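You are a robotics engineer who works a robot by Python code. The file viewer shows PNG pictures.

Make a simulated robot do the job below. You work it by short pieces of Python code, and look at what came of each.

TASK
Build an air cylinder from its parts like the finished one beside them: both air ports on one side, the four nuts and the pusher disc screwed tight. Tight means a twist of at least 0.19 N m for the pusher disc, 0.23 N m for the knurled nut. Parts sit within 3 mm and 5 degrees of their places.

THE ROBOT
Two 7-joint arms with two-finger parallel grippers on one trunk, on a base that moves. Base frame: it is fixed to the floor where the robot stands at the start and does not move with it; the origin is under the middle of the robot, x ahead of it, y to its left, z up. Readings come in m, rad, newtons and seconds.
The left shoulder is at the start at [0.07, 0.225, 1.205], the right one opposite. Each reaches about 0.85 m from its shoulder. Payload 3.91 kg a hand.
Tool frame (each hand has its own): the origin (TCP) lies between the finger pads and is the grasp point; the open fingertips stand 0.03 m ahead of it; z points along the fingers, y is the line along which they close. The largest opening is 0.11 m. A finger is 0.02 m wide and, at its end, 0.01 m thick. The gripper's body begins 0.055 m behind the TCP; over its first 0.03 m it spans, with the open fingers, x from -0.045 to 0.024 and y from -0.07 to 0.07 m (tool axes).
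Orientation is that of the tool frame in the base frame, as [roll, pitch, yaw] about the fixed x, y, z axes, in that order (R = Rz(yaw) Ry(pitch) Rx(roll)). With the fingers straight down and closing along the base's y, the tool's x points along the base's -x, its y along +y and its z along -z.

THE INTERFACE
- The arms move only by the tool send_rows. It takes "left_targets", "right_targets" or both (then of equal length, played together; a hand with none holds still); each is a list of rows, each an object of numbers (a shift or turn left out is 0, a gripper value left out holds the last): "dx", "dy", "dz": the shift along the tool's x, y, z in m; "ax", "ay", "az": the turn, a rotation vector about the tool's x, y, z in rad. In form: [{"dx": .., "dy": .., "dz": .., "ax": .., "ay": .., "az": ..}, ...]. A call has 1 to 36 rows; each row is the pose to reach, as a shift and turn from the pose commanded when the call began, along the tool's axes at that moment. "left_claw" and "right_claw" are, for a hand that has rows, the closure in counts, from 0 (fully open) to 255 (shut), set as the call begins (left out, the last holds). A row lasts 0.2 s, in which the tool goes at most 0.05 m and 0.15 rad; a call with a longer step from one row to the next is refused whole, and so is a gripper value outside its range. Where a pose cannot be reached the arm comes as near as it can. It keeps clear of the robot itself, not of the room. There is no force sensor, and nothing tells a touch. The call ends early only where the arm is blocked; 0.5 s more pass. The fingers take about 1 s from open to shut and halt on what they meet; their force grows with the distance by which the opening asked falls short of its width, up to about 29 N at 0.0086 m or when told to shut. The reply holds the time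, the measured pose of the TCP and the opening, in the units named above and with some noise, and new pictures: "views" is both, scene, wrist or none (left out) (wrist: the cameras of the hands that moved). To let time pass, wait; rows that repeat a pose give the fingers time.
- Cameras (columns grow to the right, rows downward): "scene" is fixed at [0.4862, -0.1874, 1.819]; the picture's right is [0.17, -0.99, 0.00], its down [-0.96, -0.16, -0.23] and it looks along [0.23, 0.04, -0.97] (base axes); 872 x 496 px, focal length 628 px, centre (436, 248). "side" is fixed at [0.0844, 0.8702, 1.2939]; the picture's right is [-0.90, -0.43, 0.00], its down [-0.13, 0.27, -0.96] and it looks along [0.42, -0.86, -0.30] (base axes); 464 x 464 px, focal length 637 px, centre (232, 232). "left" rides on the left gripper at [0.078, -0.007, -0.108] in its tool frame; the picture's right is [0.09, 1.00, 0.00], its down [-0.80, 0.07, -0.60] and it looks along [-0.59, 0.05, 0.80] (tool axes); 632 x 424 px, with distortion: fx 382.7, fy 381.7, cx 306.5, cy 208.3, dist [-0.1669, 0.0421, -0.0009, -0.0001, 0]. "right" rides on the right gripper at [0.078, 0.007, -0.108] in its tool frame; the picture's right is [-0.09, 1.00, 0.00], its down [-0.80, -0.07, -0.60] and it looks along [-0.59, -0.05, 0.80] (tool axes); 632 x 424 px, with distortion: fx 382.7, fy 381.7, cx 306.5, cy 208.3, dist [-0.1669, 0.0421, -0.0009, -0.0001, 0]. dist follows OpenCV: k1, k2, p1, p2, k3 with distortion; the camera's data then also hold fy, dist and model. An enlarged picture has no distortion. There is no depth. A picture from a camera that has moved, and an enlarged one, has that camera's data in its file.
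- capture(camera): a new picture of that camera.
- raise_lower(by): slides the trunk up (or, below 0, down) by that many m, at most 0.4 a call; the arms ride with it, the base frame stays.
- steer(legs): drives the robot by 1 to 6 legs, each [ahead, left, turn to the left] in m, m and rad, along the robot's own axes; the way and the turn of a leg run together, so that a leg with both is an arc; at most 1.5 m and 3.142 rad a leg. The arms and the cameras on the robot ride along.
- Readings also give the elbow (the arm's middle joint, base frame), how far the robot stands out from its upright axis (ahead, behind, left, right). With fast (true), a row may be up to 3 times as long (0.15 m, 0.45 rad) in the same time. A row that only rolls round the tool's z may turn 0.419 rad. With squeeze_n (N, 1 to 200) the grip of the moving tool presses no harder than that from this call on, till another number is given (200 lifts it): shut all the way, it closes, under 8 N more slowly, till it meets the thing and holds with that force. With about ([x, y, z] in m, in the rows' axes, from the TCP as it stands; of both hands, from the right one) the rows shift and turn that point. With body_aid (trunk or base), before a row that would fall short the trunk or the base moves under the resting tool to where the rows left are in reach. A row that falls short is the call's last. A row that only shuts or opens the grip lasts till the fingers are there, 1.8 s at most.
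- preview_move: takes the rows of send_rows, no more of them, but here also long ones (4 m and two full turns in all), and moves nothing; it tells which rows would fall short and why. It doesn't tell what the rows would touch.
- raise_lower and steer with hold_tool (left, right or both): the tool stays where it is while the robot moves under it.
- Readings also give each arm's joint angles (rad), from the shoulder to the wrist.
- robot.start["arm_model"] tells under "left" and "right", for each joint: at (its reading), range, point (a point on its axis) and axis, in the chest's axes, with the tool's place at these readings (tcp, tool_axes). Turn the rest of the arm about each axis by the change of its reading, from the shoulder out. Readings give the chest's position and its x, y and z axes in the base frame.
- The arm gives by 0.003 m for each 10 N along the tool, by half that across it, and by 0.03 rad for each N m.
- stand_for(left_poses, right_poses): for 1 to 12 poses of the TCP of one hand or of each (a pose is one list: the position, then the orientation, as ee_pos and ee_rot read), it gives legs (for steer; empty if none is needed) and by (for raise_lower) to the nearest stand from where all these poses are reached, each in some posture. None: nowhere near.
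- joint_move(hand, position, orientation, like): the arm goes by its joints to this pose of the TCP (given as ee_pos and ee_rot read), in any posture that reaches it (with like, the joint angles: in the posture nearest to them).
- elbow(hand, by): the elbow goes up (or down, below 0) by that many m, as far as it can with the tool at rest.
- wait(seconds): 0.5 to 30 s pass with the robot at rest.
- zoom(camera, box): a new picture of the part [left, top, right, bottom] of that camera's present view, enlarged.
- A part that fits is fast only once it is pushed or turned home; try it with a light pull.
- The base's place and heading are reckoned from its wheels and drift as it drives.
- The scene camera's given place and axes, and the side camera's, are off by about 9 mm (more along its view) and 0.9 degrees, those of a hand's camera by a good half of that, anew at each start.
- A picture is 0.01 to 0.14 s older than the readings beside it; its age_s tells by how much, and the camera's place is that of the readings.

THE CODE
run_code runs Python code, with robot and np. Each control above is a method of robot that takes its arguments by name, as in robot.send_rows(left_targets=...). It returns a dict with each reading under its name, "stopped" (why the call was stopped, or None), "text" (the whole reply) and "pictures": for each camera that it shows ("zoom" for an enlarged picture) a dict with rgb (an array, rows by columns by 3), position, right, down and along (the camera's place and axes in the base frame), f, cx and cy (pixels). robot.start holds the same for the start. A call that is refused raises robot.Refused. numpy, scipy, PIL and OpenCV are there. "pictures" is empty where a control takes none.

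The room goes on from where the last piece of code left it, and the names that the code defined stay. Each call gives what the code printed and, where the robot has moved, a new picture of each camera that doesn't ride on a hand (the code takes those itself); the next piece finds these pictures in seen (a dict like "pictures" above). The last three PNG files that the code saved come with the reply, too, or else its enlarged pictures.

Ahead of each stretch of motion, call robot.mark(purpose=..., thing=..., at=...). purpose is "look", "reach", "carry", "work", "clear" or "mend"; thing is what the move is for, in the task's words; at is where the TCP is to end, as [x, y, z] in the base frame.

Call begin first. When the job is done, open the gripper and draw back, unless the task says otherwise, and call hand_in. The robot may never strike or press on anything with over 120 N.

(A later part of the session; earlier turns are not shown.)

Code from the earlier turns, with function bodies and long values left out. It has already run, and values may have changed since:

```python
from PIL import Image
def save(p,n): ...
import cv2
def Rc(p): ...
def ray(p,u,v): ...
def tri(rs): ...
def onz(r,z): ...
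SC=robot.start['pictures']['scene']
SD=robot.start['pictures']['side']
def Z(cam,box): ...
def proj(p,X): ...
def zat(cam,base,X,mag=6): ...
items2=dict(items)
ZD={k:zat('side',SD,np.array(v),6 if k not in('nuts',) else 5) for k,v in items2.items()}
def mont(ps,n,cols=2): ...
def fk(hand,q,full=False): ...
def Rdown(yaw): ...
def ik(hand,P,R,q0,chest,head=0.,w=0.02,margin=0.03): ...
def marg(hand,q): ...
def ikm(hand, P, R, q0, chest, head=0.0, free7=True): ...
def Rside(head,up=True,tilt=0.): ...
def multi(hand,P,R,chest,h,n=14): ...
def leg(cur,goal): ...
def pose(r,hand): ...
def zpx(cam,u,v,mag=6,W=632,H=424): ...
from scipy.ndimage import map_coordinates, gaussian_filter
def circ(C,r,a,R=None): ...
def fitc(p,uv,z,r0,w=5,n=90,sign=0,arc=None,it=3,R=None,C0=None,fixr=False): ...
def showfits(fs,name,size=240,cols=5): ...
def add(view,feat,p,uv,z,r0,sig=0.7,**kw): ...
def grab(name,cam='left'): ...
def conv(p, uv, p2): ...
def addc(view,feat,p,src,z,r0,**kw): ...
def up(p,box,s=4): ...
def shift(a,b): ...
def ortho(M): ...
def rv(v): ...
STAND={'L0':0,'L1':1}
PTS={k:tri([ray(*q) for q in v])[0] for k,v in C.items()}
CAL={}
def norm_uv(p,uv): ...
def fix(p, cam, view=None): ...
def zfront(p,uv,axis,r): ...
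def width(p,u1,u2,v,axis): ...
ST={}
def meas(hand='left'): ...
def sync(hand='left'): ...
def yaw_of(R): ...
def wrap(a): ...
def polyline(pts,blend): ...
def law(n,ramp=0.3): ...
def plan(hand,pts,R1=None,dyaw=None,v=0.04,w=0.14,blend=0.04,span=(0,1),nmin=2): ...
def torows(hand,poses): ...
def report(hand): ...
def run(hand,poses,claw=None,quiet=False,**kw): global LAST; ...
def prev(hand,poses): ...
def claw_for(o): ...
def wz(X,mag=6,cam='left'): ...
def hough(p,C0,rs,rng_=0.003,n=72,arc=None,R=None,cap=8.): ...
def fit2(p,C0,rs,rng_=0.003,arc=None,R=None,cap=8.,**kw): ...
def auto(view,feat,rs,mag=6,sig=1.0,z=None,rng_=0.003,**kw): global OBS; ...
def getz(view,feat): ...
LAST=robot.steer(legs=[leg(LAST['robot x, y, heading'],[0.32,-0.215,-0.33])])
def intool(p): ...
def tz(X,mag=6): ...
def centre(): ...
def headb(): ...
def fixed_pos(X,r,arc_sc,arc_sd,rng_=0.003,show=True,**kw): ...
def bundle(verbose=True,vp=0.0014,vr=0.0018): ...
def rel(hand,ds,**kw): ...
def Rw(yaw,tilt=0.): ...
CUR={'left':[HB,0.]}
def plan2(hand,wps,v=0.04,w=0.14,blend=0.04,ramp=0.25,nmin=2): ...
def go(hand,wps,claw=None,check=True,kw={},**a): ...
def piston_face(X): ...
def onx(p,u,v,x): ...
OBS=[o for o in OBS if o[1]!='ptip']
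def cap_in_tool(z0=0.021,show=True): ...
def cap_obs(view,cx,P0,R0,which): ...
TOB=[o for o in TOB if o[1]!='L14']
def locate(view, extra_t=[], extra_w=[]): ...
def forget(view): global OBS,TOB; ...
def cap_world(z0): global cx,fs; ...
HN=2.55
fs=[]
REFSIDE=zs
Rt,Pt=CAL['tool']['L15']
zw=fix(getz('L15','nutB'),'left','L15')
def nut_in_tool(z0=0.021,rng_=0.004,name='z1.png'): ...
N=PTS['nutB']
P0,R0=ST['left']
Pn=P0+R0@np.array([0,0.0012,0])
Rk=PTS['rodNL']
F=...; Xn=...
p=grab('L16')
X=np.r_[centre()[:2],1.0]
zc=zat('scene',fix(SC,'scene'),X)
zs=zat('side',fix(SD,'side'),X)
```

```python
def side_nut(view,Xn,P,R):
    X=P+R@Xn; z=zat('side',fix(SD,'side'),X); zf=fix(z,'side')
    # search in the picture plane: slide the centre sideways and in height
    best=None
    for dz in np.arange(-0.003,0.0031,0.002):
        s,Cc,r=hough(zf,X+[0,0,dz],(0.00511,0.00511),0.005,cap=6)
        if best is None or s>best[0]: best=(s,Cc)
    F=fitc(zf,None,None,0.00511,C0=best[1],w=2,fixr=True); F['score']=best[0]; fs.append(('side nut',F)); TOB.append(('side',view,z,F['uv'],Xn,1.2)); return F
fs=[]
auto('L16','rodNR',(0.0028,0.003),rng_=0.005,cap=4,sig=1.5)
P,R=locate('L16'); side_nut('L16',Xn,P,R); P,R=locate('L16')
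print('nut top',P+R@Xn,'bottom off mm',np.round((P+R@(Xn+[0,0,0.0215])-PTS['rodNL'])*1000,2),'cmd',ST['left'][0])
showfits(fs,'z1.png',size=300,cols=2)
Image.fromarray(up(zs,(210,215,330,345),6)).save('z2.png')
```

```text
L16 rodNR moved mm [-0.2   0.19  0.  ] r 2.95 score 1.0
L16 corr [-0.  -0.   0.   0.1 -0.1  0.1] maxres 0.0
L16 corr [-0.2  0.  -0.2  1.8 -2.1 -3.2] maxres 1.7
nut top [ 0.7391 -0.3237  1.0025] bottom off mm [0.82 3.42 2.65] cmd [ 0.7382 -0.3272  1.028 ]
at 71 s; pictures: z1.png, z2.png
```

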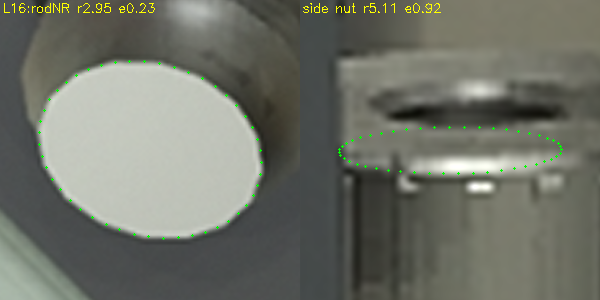

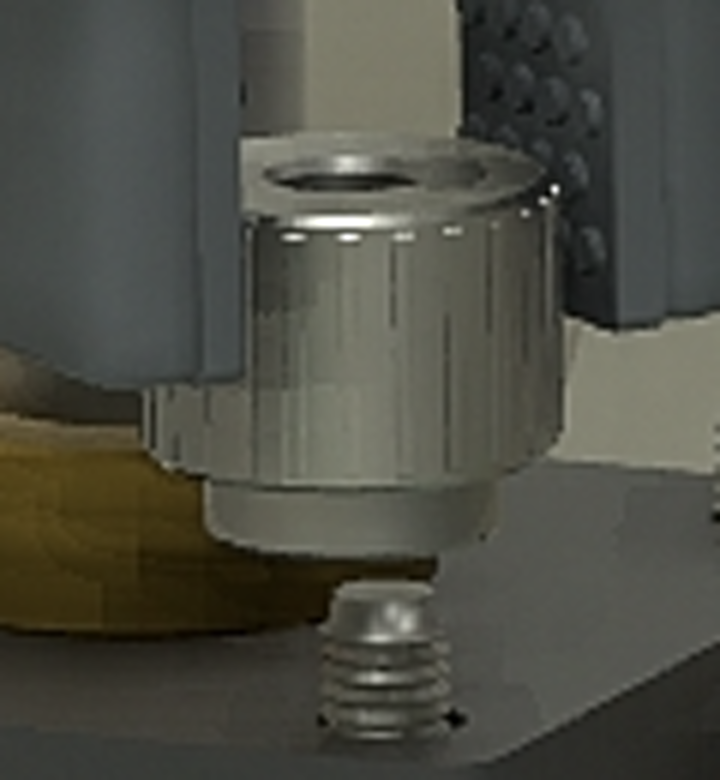

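```python
def outline(p,top,parts,R=np.eye(3)):
    # parts: ('c',r,dz,full) circles (near half unless full) and ('v',r,dz0,dz1) side lines, dz down from top
    v=R.T@(np.array(p['position'])-top); a0=np.arctan2(v[1],v[0]); A=[];Bq=[]
    for q in parts:
        if q[0]=='c':
            a=a0+(np.linspace(-np.pi,np.pi,48,endpoint=False) if q[3] else np.linspace(-1.45,1.45,40)); c=top-R[:,2]*q[2]
            A.append(circ(c,q[1],a,R));Bq.append(circ(c,q[1],a+1e-3,R))
        else:
            for sgn in(1,-1):
                z=np.linspace(q[2],q[3],q[4]); X=circ(top,q[1],np.full(len(z),a0+sgn*np.pi/2),R)-z[:,None]*R[:,2]; A.append(X);Bq.append(X+[0,0,1e-5])
    A=proj(p,np.concatenate(A));t=proj(p,np.concatenate(Bq))-A; t/=np.linalg.norm(t,axis=1)[:,None]; return A,t
def match(p,top,parts,rng_=16,cap=6.,R=np.eye(3)):
    im=gaussian_filter(p['rgb'].astype(float),(0.8,0.8,0)); gy,gx=np.gradient(im,axis=(0,1)); A,t=outline(p,top,parts,R)
    def sc(D):
        Q=A[None]+D[:,None]; c=[Q[...,1],Q[...,0]]
        G=np.sqrt(sum((map_coordinates(gx[...,k],c,order=1)*t[None,:,1]-map_coordinates(gy[...,k],c,order=1)*t[None,:,0])**2 for k in range(3)))
        return np.tanh(G/cap).mean(1)+0.002*np.minimum(G,40).mean(1)
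    g=np.arange(-rng_,rng_+.1,1.);D=np.stack(np.meshgrid(g,g),-1).reshape(-1,2);d=D[sc(D).argmax()]
    g=np.arange(-1,1.01,0.125);D=d+np.stack(np.meshgrid(g,g),-1).reshape(-1,2);s=sc(D);d=D[s.argmax()]
    return dict(uv=proj(p,top)[0]+d,score=s.max(),A=A+d,p=p)
def showm(ms,name,s=5,h=55):
    ims=[]
    for m in ms:
        c=np.round(m['A'].mean(0)); M=np.array([[s,0,(h-c[0])*s],[0,s,(h-c[1])*s]],float); im=cv2.warpAffine(m['p']['rgb'],M,(2*h*s,2*h*s),flags=cv2.INTER_CUBIC)
        for u in m['A']: cv2.circle(im,tuple(np.round((u-c+h)*s).astype(int).tolist()),1,(0,255,0),-1)
        ims.append(im)
    mont(ims,name,len(ims))
NUT=[('c',0.0051,0,1),('c',0.0117,0,1),('c',0.0123,0.0166,0),('c',0.0088,0.0214,0),('v',0.0126,0.010,0.016,14),('v',0.009,0.0185,0.021,12)]
def side_nut(view,Xn,P,R,rng_=16):
    X=P+R@Xn; z=zat('side',fix(SD,'side'),X); m=match(fix(z,'side'),X,NUT,rng_); TOB.append(('side',view,z,m['uv'],Xn,1.0)); print('side match',round(m['score'],2)); return m
TOB=[o for o in TOB if o[1]!='L16']
P,R=locate('L16'); m=side_nut('L16',Xn,P,R); P,R=locate('L16'); showm([m],'z1.png',7)
print('nut top',P+R@Xn,'bottom off mm',np.round((P+R@(Xn+[0,0,0.0215])-PTS['rodNL'])*1000,2),'cmd',ST['left'][0])
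```

```text
L16 corr [-0.  -0.   0.   0.1 -0.1  0.1] maxres 0.0
side match 0.88
L16 corr [-0.  -0.   0.1  0.5 -0.5 -0.6] maxres 0.2
nut top [ 0.7378 -0.3221  1.005 ] bottom off mm [-0.47  5.01  5.21] cmd [ 0.7382 -0.3272  1.028 ]
at 71 s; pictures: z1.png
```

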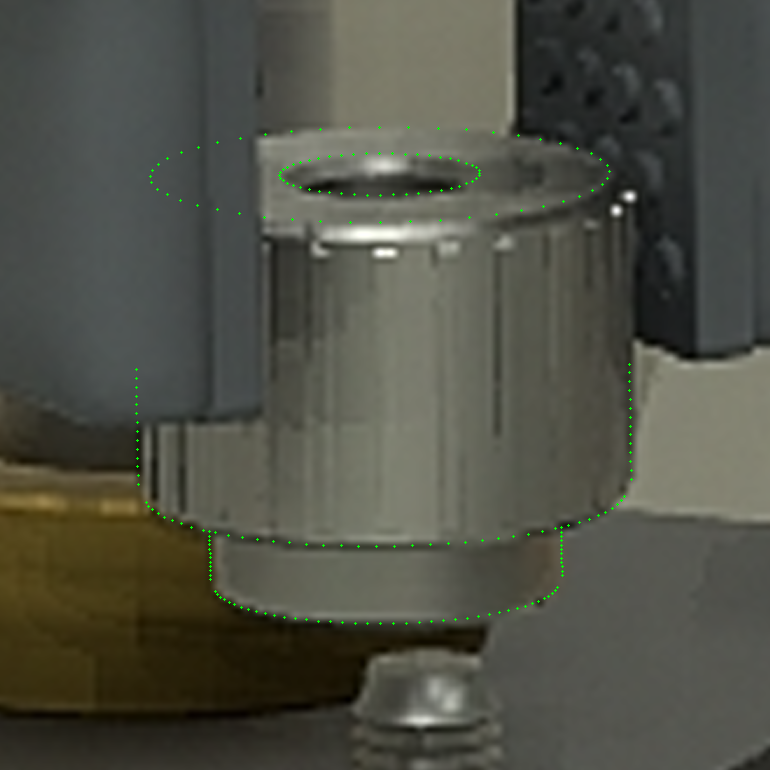

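```python
def shift_to(d,n=2):
    d=np.array(d); return rel('left',[d*k for k in law(n)])
def where_nut(rod,feats,z0=0.0205,show=True):
    global fs,Xn
    Xn,s,F=nut_in_tool(z0,name=None); forget('tmp'); grab('tmp'); fs=[]
    for k in feats:
        F=auto('tmp',k,(0.0028,0.003) if k!='ptip' else (0.0048,0.005),rng_=0.004,cap=4,sig=1.5)
        if F['score']<0.75: OBS.pop(); print('dropped',k)
    P,R=locate('tmp'); m=side_nut('tmp',Xn,P,R); P,R=locate('tmp'); forget('tmp')
    off=P+R@(Xn+[0,0,0.0215])-PTS[rod]; print('TCP',P,'nut top',P+R@Xn,'bottom off mm',np.round(off*1000,2))
    if show: showm([m],'z1.png',4)
    return off,P,R
shift_to([0.0005,-0.005,-0.002],3)
off,P,R=where_nut('rodNL',['rodNR'])
```

```text
t=72.0 stop=None P=[ 0.7371 -0.3278  1.0246] dP(mm)=[-1.6  4.4 -1.4] dR(mrad)=[-0.8  1.6 -1.2] yaw=2.549 open=0.0236 q=[1.965, 0.333, -1.936, 1.861, -1.241, 0.286, 2.824] chestz=1.2647
nut in tool [-0.0004 -0.0001  0.0206] score 0.97 med 0.01
tmp rodNR moved mm [-0.52 -0.31  0.  ] r 2.94 score 1.0
tmp corr [ 0.  -0.   0.   0.5  0.3  0.1] maxres 0.0
side match 0.88
tmp corr [-0.   0.1 -0.2  0.7  0.1 -0.3] maxres 0.9
TCP [ 0.7378 -0.3276  1.0244] nut top [ 0.738  -0.328   1.0038] bottom off mm [-0.24 -0.78  3.94]
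at 72 s; pictures: scene, side, z1.png
```

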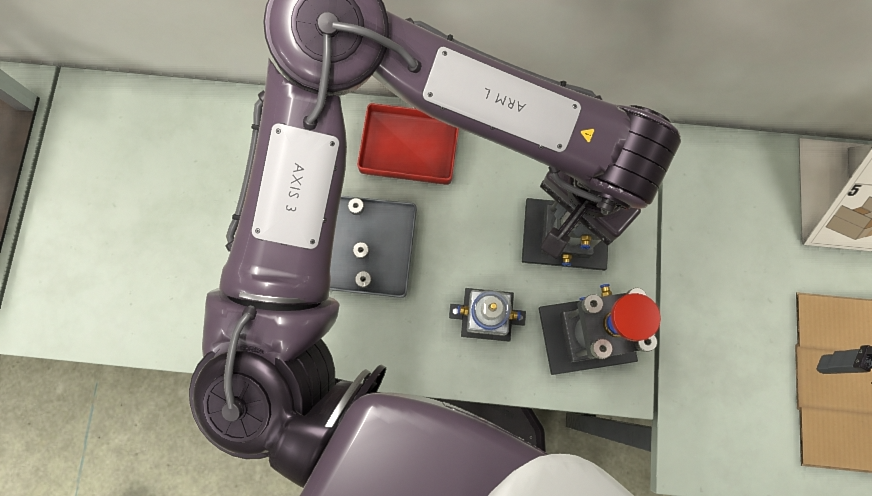

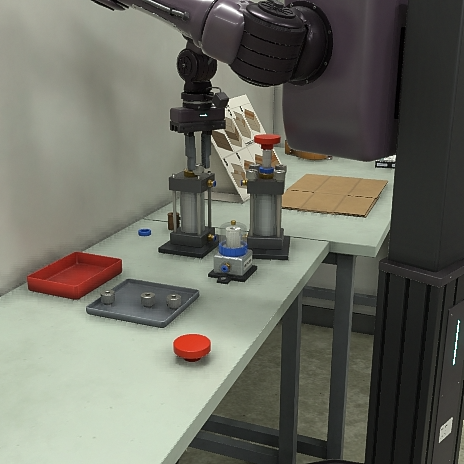

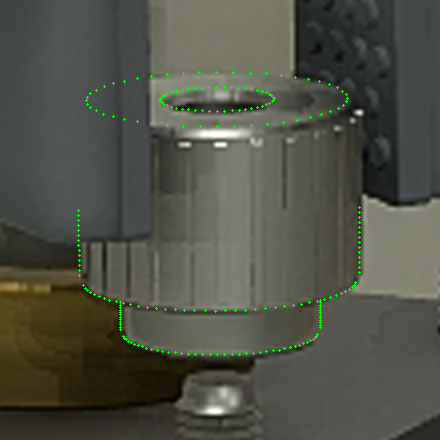

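```python
rel('left',[[0.0002,0.0005,-0.002],[0.0002,0.0006,-0.005],[0.0002,0.0006,-0.0075]])
off,P,R=where_nut('rodNL',['rodNR'])
P0,R0=ST['left']
for dz in(0,0.0001):
    rows=[dict(az=0.41*k,dz=dz*k) for k in range(1,14)]
    print(robot.preview_move(left_targets=rows)['text'])
print(LAST['text'])
```

```text
t=73.0 stop=None P=[ 0.7364 -0.3271  1.0173] dP(mm)=[-2.5  4.5 -1.2] dR(mrad)=[ 0.1  1.6 -2.2] yaw=2.548 open=0.0235 q=[1.962, 0.328, -1.958, 1.857, -1.218, 0.281, 2.822] chestz=1.2645
nut in tool [-0.0003 -0.0002  0.0207] score 0.97 med 0.23
tmp rodNR moved mm [-1.84  0.11  0.  ] r 2.93 score 1.0
tmp corr [-0.  -0.   0.   1.6  0.3  0.6] maxres 0.1
side match 0.87
tmp corr [-0.  -0.  -0.1  1.7  0.1  0.3] maxres 0.5
TCP [ 0.7382 -0.327   1.0175] nut top [ 0.7383 -0.3273  0.9969] bottom off mm [ 0.01 -0.14 -2.94]
every row is in reach
every row is in reach
time_s: 73.0
left_ee_pos: [0.7376, -0.3265, 1.0183]
left_ee_rot: [-3.141, -0.001, 2.548]
left_opening: 0.0235
left_joint angles: [1.962, 0.328, -1.958, 1.857, -1.218, 0.281, 2.822]
left_elbow: [0.744, -0.048, 1.3688]
right_ee_pos: [0.5651, -0.6707, 1.1282]
right_ee_rot: [3.14, -0.003, 2.801]
right_opening: 0.1096
right_joint angles: [-0.211, 2.087, 0.407, 2.133, -1.414, 0.506, 2.335]
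right_elbow: [0.275, -0.7147, 1.4127]
left joints allow a turn about the tool's z of: [6.109, -0.175]
trunk travel left (down, up): [-0.759, 0.181]
robot x, y, heading: [0.317, -0.2228, -0.337]
stands out: [0.477, 0.265, 0.369, 0.565]
chest position: [0.3254, -0.2238, 1.2645]
chest axes: [[0.9431, -0.3326, -0.0032], [0.3326, 0.9431, 0.0017], [0.0024, -0.0026, 1.0]]
at 73 s; pictures: scene, side, z1.png
```

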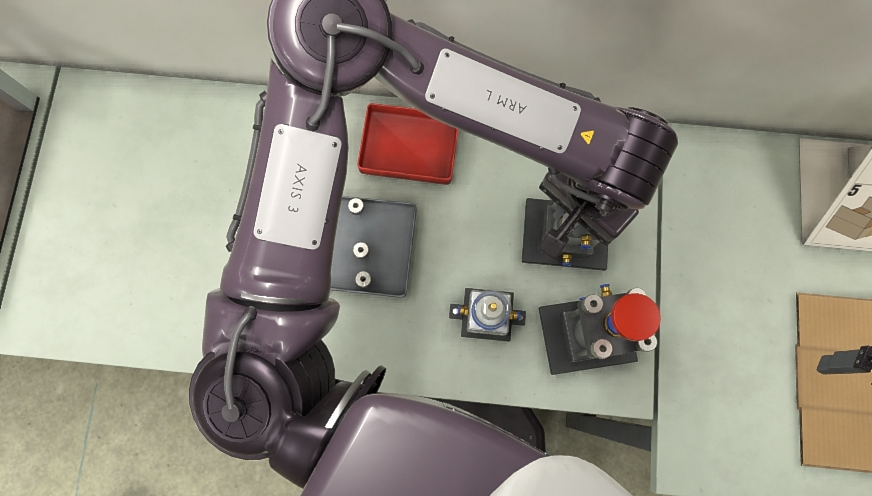

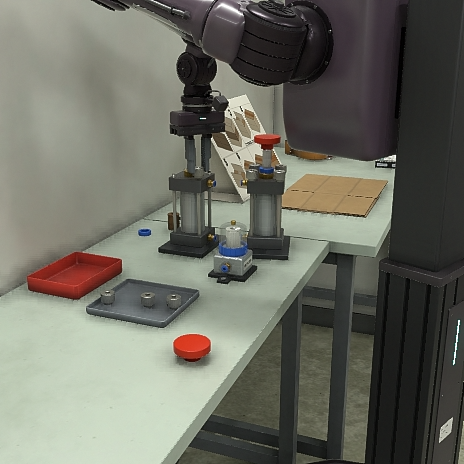

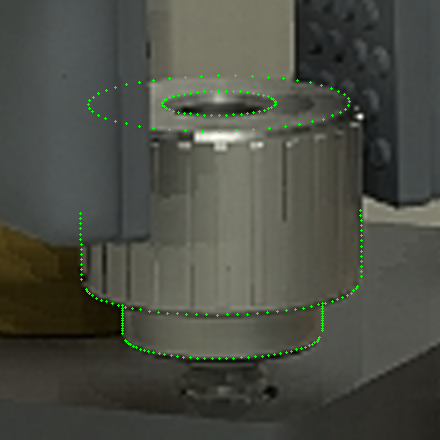

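```python
def roll(hand,ang,dz=0.,dz0=0.,claw=None,w=0.41,lead=0,dxy=(0,0),**kw):
    # turn about the tool's own z (ang>0: clockwise from above), sinking dz along the way
    P0,R0=ST[hand]
    for n in range(2,40):
        u=law(n,min(0.3,2.0/n))
        if np.abs(np.diff(np.r_[0,u])*ang).max()<=w: break
    off=R0[:,2]*dz0+np.r_[dxy,0]
    ps=[(P0+off,R0)]*lead+[(P0+off+R0[:,2]*dz*k,R0@rv([0,0,ang*k])) for k in u]
    r=run(hand,ps,claw,**kw); CUR[hand][0]-=ang; return r
robot.mark(purpose='work',thing='knurled nut',at=[0.738,-0.327,1.015])
try: roll('left',5.65,dz=0.0011,dz0=0.001,lead=1)
except robot.Refused as e: print('refused',e)
off,P,R=where_nut('rodNL',['rodNR'])
p=robot.capture(camera='left')['pictures']['left']; save(p,'l.png')
```

```text
t=76.7 stop=None P=[ 0.7367 -0.3271  1.0154] dP(mm)=[-2.2  4.5 -1. ] dR(mrad)=[-1.3  2.8 -3.3] yaw=-3.103 open=0.0235 q=[2.271, 0.152, -2.314, 1.913, -0.78, 0.464, -2.651] chestz=1.264
nut in tool [-0.0002 -0.0001  0.0205] score 0.97 med 0.24
tmp rodNR moved mm [-1.79  0.36  0.  ] r 2.91 score 1.0
tmp corr [-0.  -0.   0.   1.4 -0.1  0.7] maxres 0.1
side match 0.6
tmp corr [ 0.   0.  -0.   1.2 -0.   1. ] maxres 0.4
TCP [ 0.7379 -0.3271  1.0164] nut top [ 0.7381 -0.3273  0.9958] bottom off mm [-0.17 -0.09 -3.98]
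at 77 s; pictures: scene, side, z1.png, l.png
```

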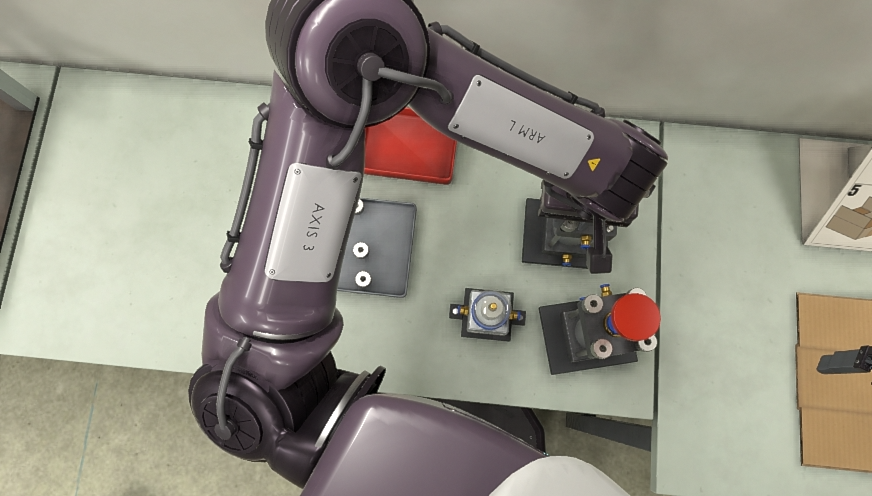

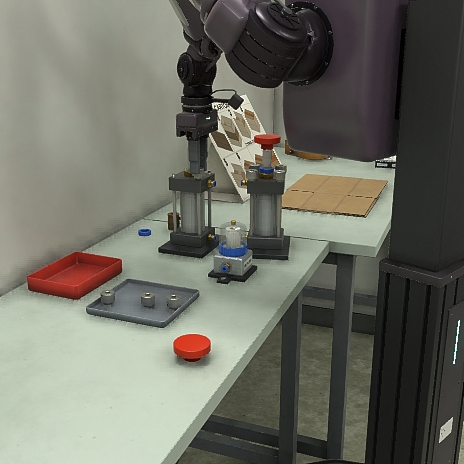

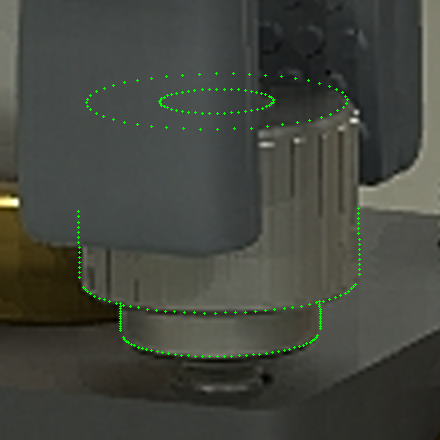

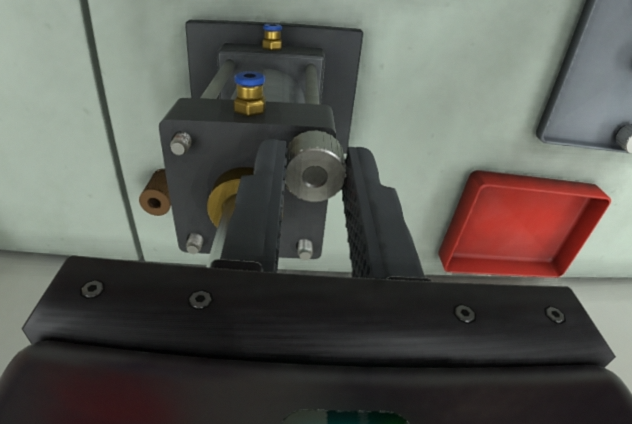

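```python
def outward(rod):
    d=(PTS[rod]-PTS['ptip'])[:2]; return d/np.linalg.norm(d)
def back(rod,ang,rise,dxy=(0,0)):
    roll('left',-ang,dz=0,dz0=-rise,claw=claw_for(0.0287),lead=3,dxy=np.array(dxy)+0.0003*outward(rod),quiet=True)
def stroke(rod,ang,dxy=(0,0),dz=None):
    roll('left',ang,dz=ang/2/np.pi*0.00125 if dz is None else dz,claw=255,lead=3,dxy=np.array(dxy)-0.0003*outward(rod))
back('rodNL',5.65,0.0008); report('left')
off,P,R=where_nut('rodNL',['rodNR'],0.021)
print('hand off axis mm',np.round((P+R@[0,0,0.025]-PTS['rodNL'])[:2]*1000,2),'tips z',P[2]-0.03)
```

```text
t=81.4 stop=None P=[ 0.7367 -0.3287  1.0152] dP(mm)=[-2.   2.7 -2. ] dR(mrad)=[-0.   3.9 -1. ] yaw=2.549 open=0.0284 q=[1.925, 0.339, -1.911, 1.85, -1.265, 0.258, 2.81] chestz=1.2631
nut in tool [-0.0003  0.0003  0.0198] score 0.97 med 0.24
tmp rodNR moved mm [-1.28 -0.93  0.  ] r 2.92 score 1.0
tmp corr [ 0.  -0.   0.   1.3  0.9  0. ] maxres 0.1
side match 0.9
tmp corr [ 0.  -0.  -0.   1.1  1.1  0.3] maxres 0.2
TCP [ 0.7379 -0.3276  1.0155] nut top [ 0.7383 -0.3275  0.9957] bottom off mm [-0.03 -0.27 -4.12]
hand off axis mm [-0.44 -0.36] tips z 0.9855263254149291
at 81 s; pictures: scene, side, z1.png
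```

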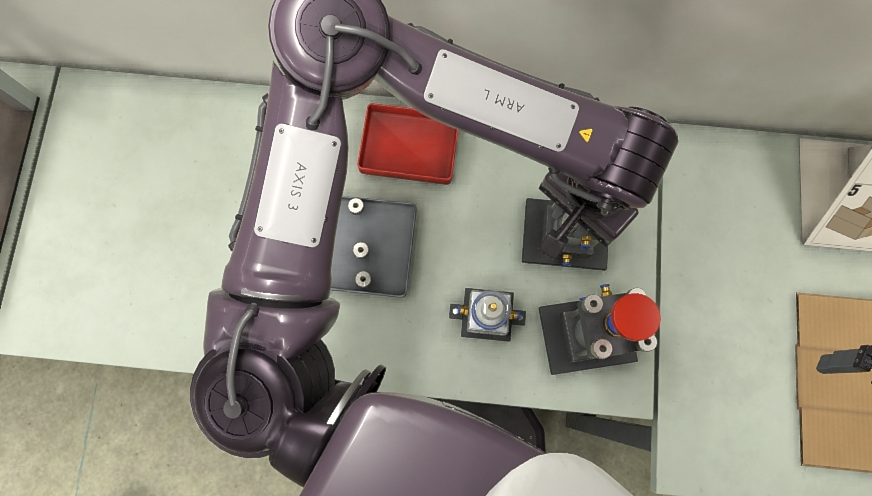

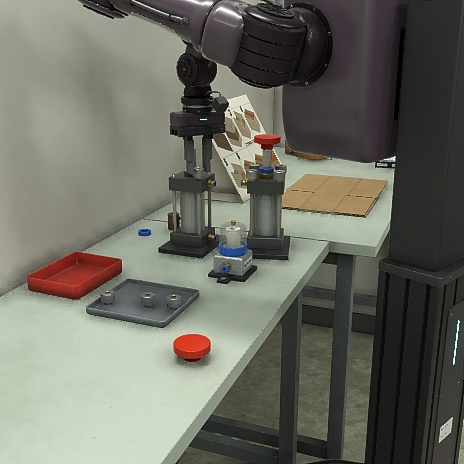

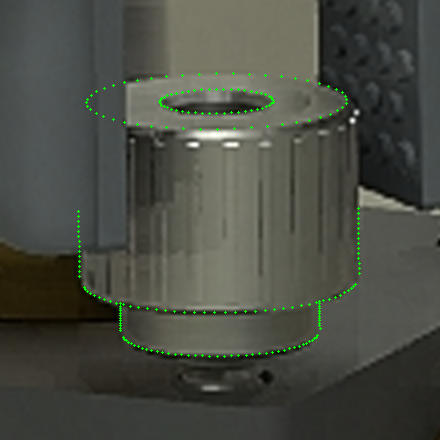

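```python
def nut_z(rod,z0,rng_=8):
    X=np.r_[PTS[rod][:2],z0]; z=fix(zat('side',fix(SD,'side'),X),'side'); m=match(z,X,NUT,rng_); o,d=ray(z,*m['uv']); t=(X[:2]-o[:2])@d[:2]/(d[:2]@d[:2]); Y=o+t*d
    print(rod,'nut top z %.4f side off %.2f mm score %.2f'%(Y[2],np.linalg.norm((Y-X)[:2])*1000,m['score'])); return Y[2],m
z,m=nut_z('rodNL',0.9957); ms=[]
stroke('rodNL',5.65,dxy=(0.0002,0.0004)); z,m=nut_z('rodNL',z-0.0011); ms.append(m)
back('rodNL',5.65,0.0011)
stroke('rodNL',5.65); z,m=nut_z('rodNL',z-0.0011); ms.append(m)
showm(ms,'z1.png',4)
```

```text
rodNL nut top z 0.9958 side off 0.00 mm score 0.89
t=85.7 stop=None P=[ 0.7365 -0.3291  1.0153] dP(mm)=[-2.6  2.1 -0.7] dR(mrad)=[1.4 4.9 0.9] yaw=-3.099 open=0.0234 q=[2.264, 0.155, -2.313, 1.913, -0.784, 0.461, -2.649] chestz=1.265
rodNL nut top z 0.9949 side off 0.18 mm score 0.58
t=94.6 stop=None P=[ 0.7369 -0.3279  1.0145] dP(mm)=[-2.2  3.3 -1.5] dR(mrad)=[-2.6  4.3 -5.5] yaw=-3.106 open=0.024 q=[2.269, 0.154, -2.316, 1.915, -0.777, 0.461, -2.651] chestz=1.2639
rodNL nut top z 0.9937 side off 0.05 mm score 0.62
at 95 s; pictures: scene, side, z1.png
```

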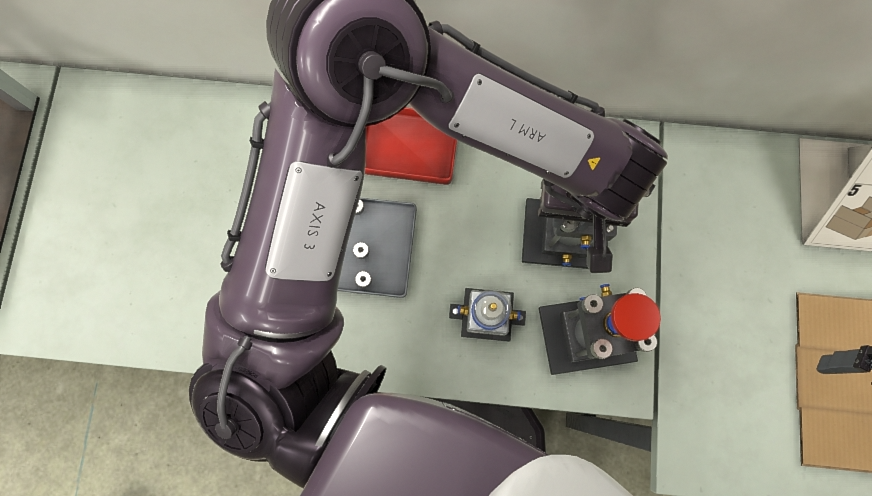

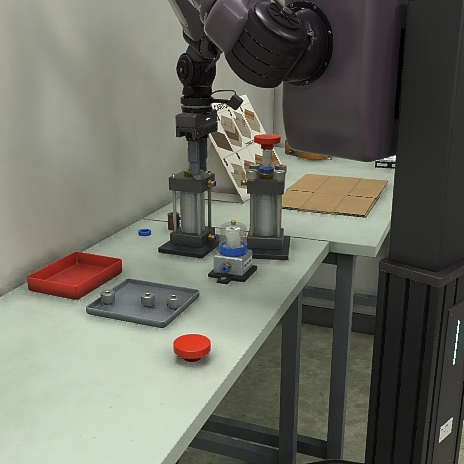

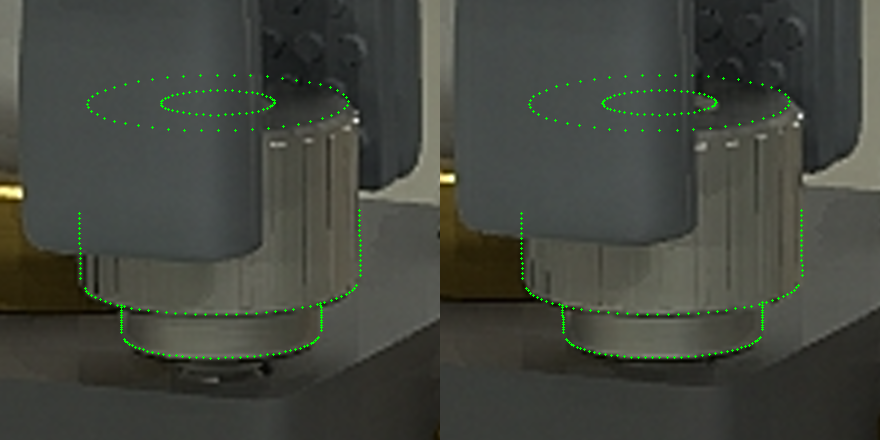

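```python
back('rodNL',5.65,0.0011)
stroke('rodNL',5.65); z,m=nut_z('rodNL',z-0.0011)
showm([m],'z1.png',6); Image.fromarray(up(m['p'],(170,230,300,320),6)).save('z2.png')
```

```text
t=103.0 stop=None P=[ 0.7373 -0.3277  1.0163] dP(mm)=[-1.8  3.5  0.3] dR(mrad)=[-0.6  7.1  1.8] yaw=-3.098 open=0.0239 q=[2.264, 0.157, -2.311, 1.909, -0.787, 0.464, -2.651] chestz=1.2642
rodNL nut top z 0.9926 side off 0.18 mm score 0.64
at 103 s; pictures: scene, side, z1.png, z2.png
```

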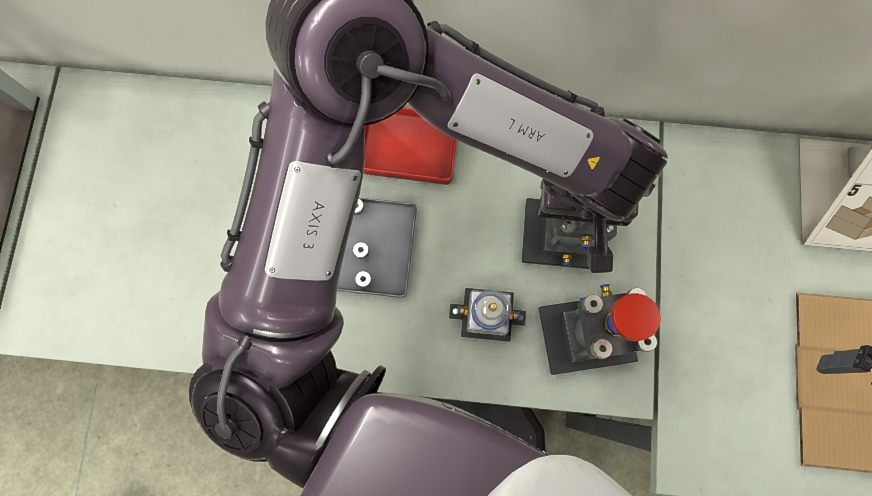

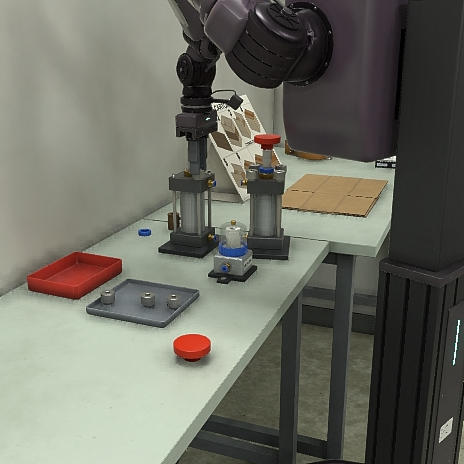

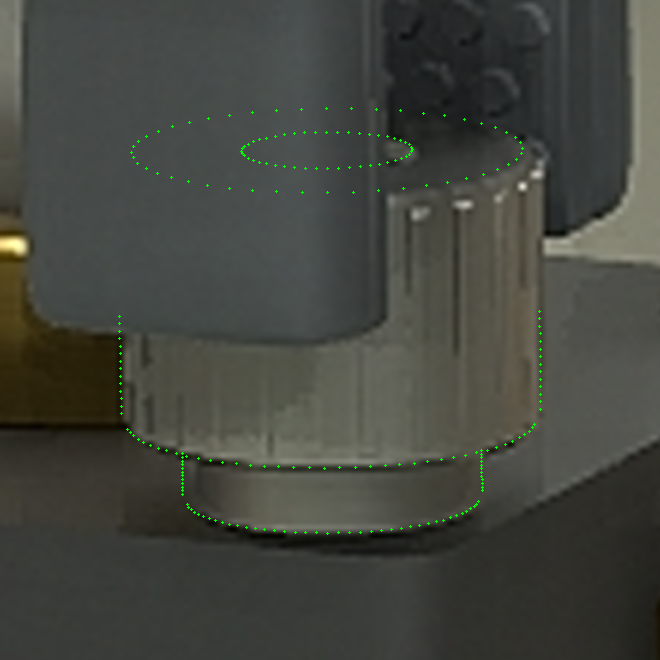

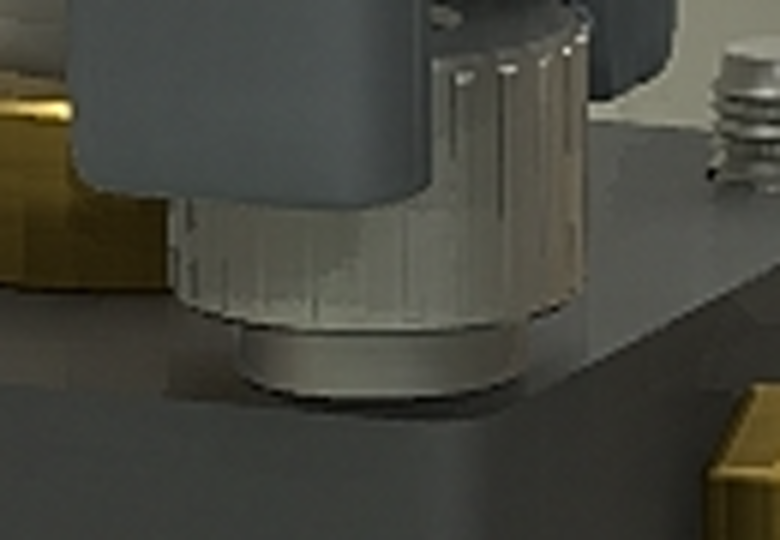

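```python
back('rodNL',5.65,0.0002); report('left')
Xn,s,F=nut_in_tool(0.023,name=None)
P0,R0=ST['left']; run('left',[(P0-np.r_[0.0003*outward('rodNL'),0],R0)]*3,claw=255)
k0=tz([0.008,0,0.028],6); Xn,s,F=nut_in_tool(0.023,name=None)
roll('left',5.65,dz=0.0006)
k1=tz([0.008,0,0.028],6); Xn,s,F=nut_in_tool(0.023,name=None); print(LAST['left_ee_rot'],ST['left'][1][:2,0],yaw_of(ST['left'][1]))
z,m=nut_z('rodNL',z-0.0006)
mont([k0,k1],'z1.png'); Image.fromarray(up(m['p'],(170,230,300,320),6)).save('z2.png')
zb=zat('side',SD,np.array(items2['base'])); print('base shift',shift(ZD['base']['rgb'][260:400,20:400],zb['rgb'][260:400,20:400]))
```

```text
t=107.7 stop=None P=[ 0.739  -0.3275  1.0155] dP(mm)=[ 0.1  3.5 -0.7] dR(mrad)=[-4.1 -1.   2.3] yaw=2.552 open=0.0292 q=[1.922, 0.34, -1.915, 1.848, -1.262, 0.25, 2.812] chestz=1.2631
nut in tool [ 0.001  -0.0011  0.0229] score 0.96 med 0.23
t=108.9 stop=None P=[ 0.7389 -0.3271  1.0142] dP(mm)=[-0.2  4.1 -2. ] dR(mrad)=[ 2.1  1.8 -4.6] yaw=2.545 open=0.0235 q=[1.92, 0.335, -1.915, 1.845, -1.265, 0.253, 2.805] chestz=1.2631
nut in tool [ 0.0005 -0.0001  0.0225] score 0.96 med 0.24
t=112.5 stop=None P=[ 0.7386 -0.3268  1.015 ] dP(mm)=[-0.5  4.4 -0.6] dR(mrad)=[1.1 6.  4. ] yaw=-3.096 open=0.0236 q=[2.257, 0.157, -2.311, 1.908, -0.789, 0.459, -2.651] chestz=1.2652
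nut in tool [ 0.0013 -0.0001  0.0223] score 0.96 med 0.25
[3.141, -0.004, -3.099] [-0.9991 -0.0416] -3.1000000000000005
rodNL nut top z 0.9915 side off 0.04 mm score 0.61
base shift ((-0.07203222929234698, 0.020244689386274217), 0.6300278937926999)
at 112 s; pictures: scene, side, z1.png, z2.png
```

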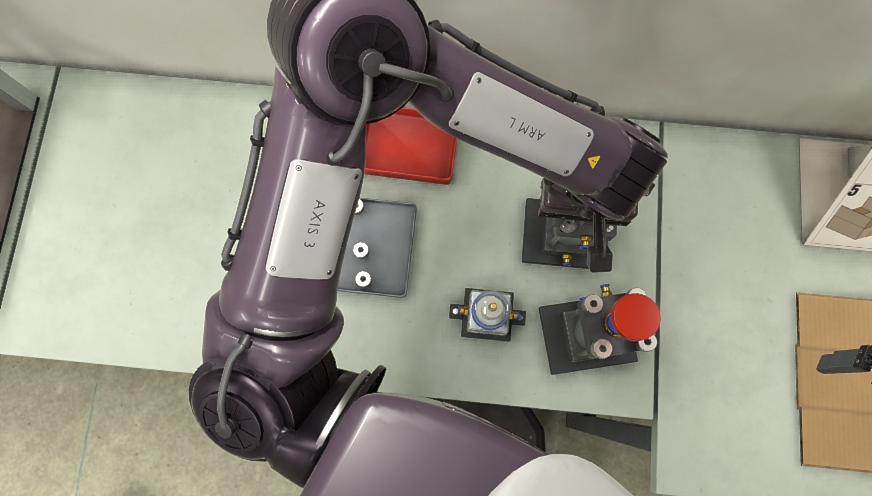

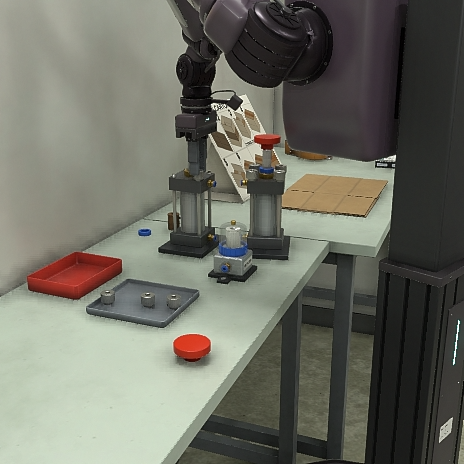

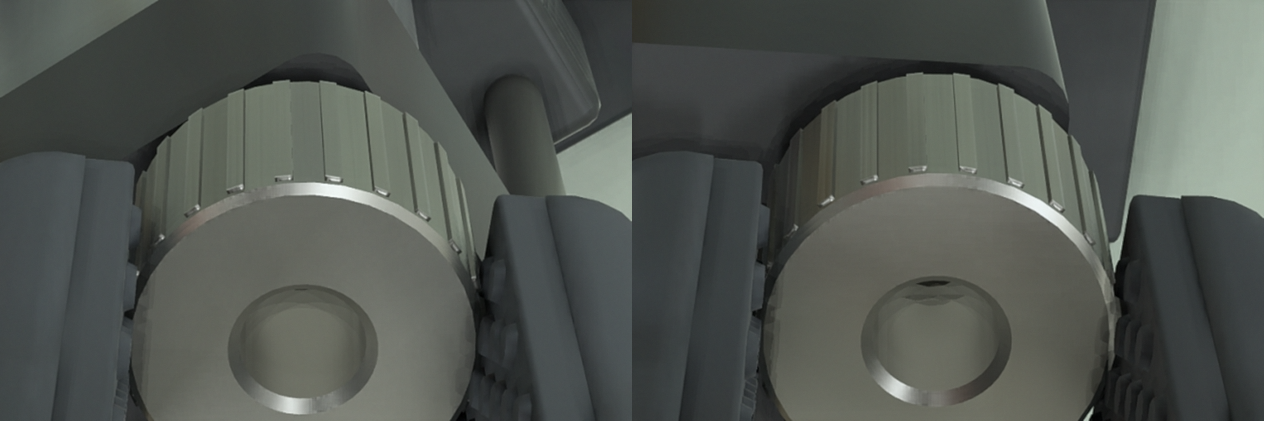

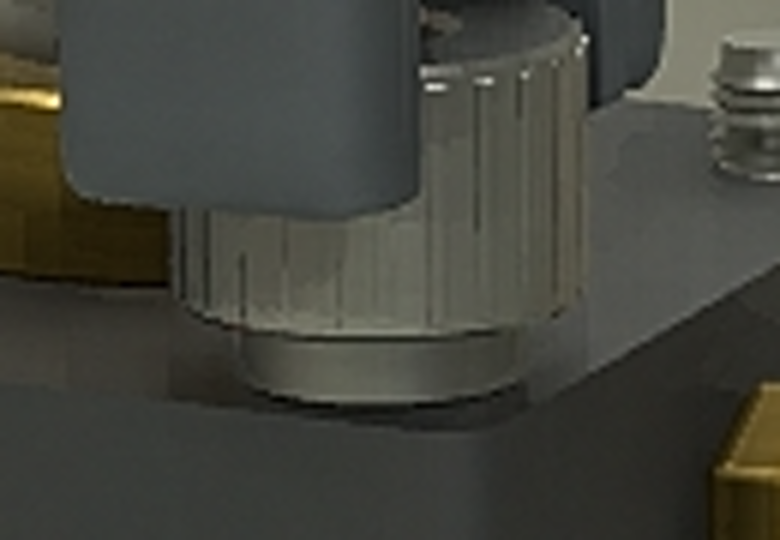

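```python
zs=zat('side',fix(SD,'side'),np.r_[centre()[:2],1.0]); print(zs['cx'],zs['cy'],REFSIDE['cx'],REFSIDE['cy'])
a=up(REFSIDE,(85,240,395,440),3); b=up(zs,(85,240,395,440),3)
mont([a,b],'z1.png',1)
g=lambda x:cv2.cvtColor(x,cv2.COLOR_RGB2GRAY)
Image.fromarray(np.clip(np.stack([g(a),g(b),g(b)],-1)*1.8,0,255).astype(np.uint8)).save('z2.png')
zc=zat('scene',fix(SC,'scene'),PTS['bush2']); save(zc,'z3.png')
```

```text
475.7 649.2 475.4 649.2
at 112 s; pictures: z1.png, z2.png, z3.png
```

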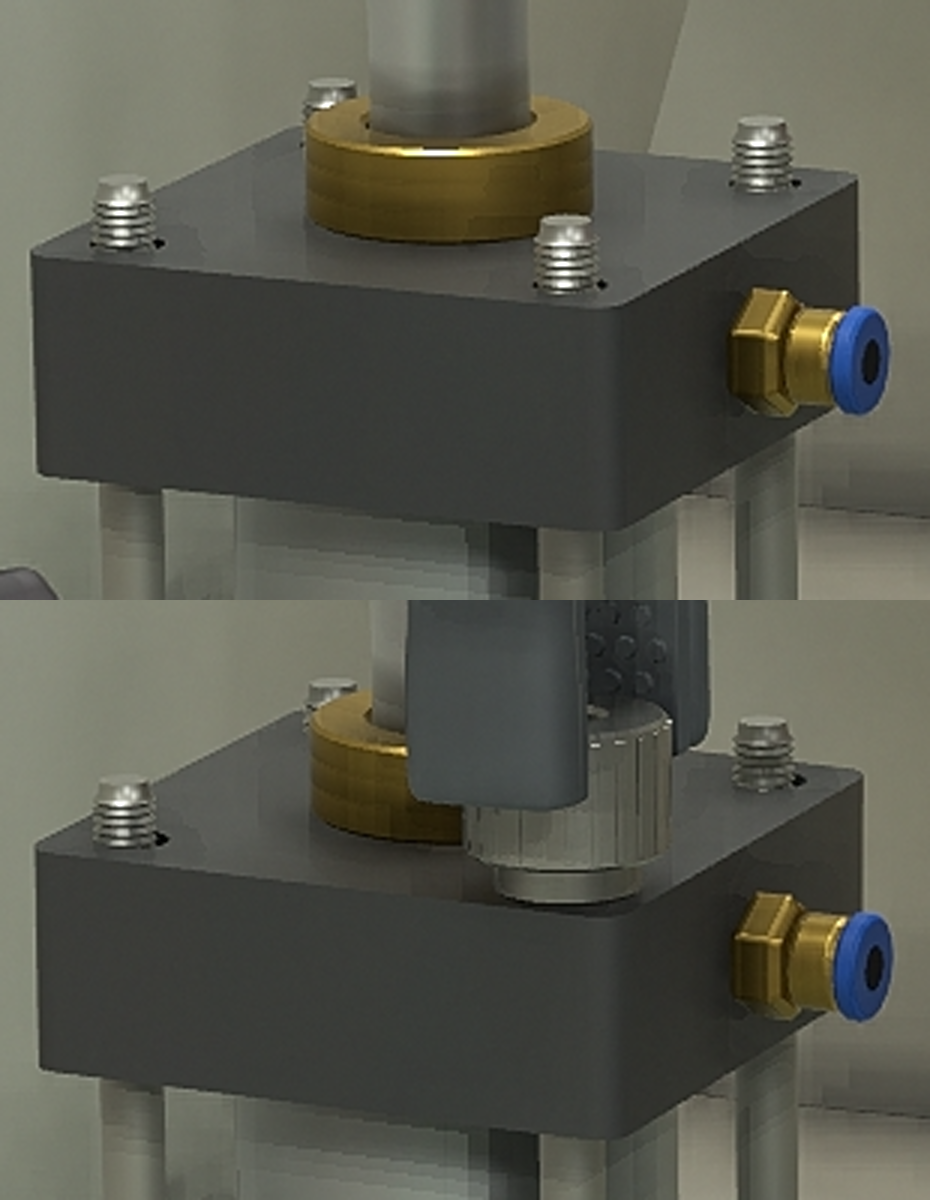

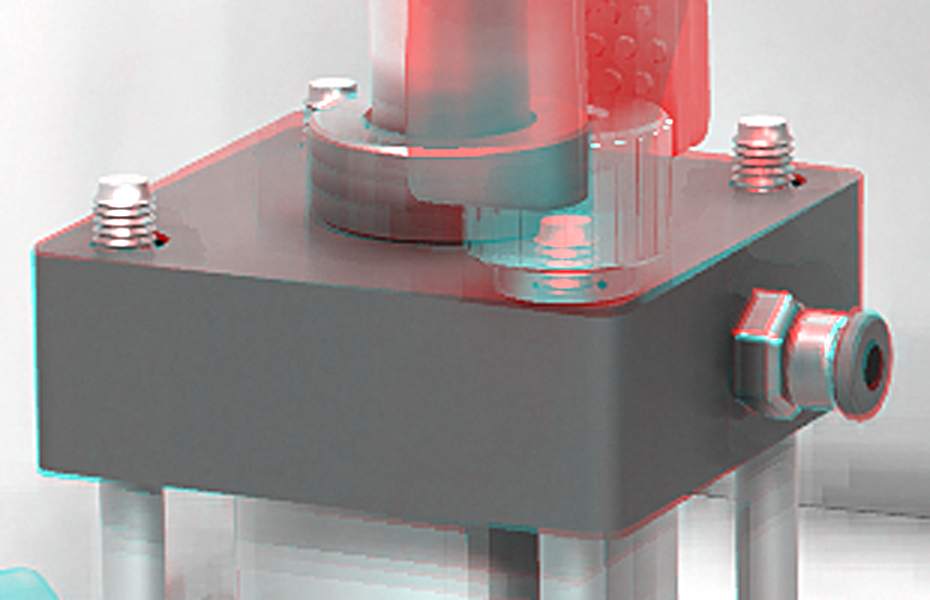

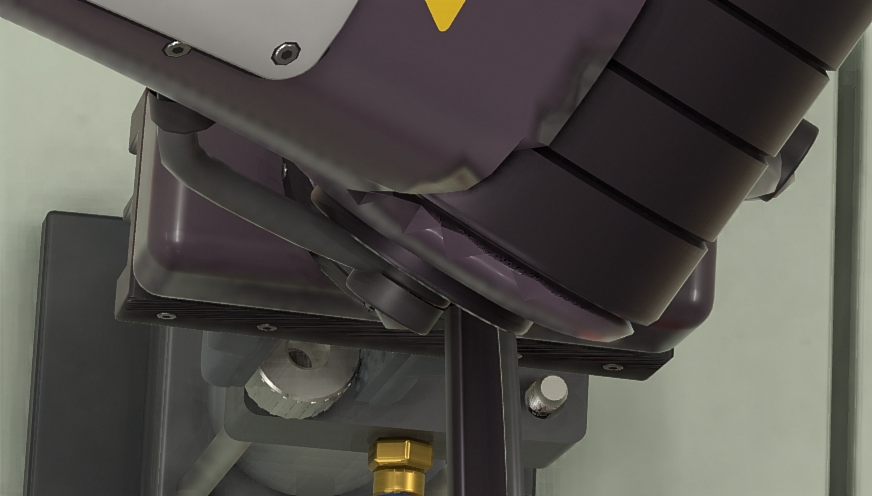

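```python
robot.mark(purpose='mend',thing='knurled nut',at=[0.738,-0.327,1.016])
roll('left',-4.5,dz=-0.0009)
z,m=nut_z('rodNL',0.9924)
def cap_diff(name='z2.png'):
    zs=zat('side',fix(SD,'side'),np.r_[centre()[:2],1.0]); M=np.array([[1,0,REFSIDE['cx']-zs['cx']],[0,1,REFSIDE['cy']-zs['cy']]]); zs=dict(zs,rgb=cv2.warpAffine(zs['rgb'],M,(464,464)))
    a=up(REFSIDE,(85,230,395,440),3); b=up(zs,(85,230,395,440),3); g=lambda x:cv2.cvtColor(x,cv2.COLOR_RGB2GRAY)
    Image.fromarray(np.clip(np.stack([g(a),g(b),g(b)],-1)*1.8,0,255).astype(np.uint8)).save(name)
    def edge(im,x0,x1,y0,y1):
        pr=g(im).astype(float)[y0:y1,x0:x1].mean(1); d=np.abs(np.gradient(gaussian_filter(pr,1.0))); j=d.argmax(); s=slice(max(j-3,0),j+4); return y0+(np.arange(len(d))[s]*d[s]).sum()/d[s].sum()
    print('cap edges lower by mm:',{k:round((edge(zs['rgb'],*bx)-edge(REFSIDE['rgb'],*bx))/2.65,2) for k,bx in dict(FLbottom=(102,115,390,408),NLbottom=(268,284,407,426),NRbottom=(318,328,396,412)).items()})
cap_diff()
```

```text
t=115.4 stop=None P=[ 0.7375 -0.3278  1.0148] dP(mm)=[-1.6  3.4 -1.7] dR(mrad)=[2.4 0.6 2.3] yaw=1.402 open=0.0236 q=[1.939, 0.332, -1.934, 1.848, -1.244, 0.267, 1.667] chestz=1.2634
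rodNL nut top z 0.9922 side off 0.04 mm score 0.83
cap edges lower by mm: {'FLbottom': np.float64(-0.04), 'NLbottom': np.float64(-0.01), 'NRbottom': np.float64(-0.07)}
at 115 s; pictures: scene, side, z2.png
```

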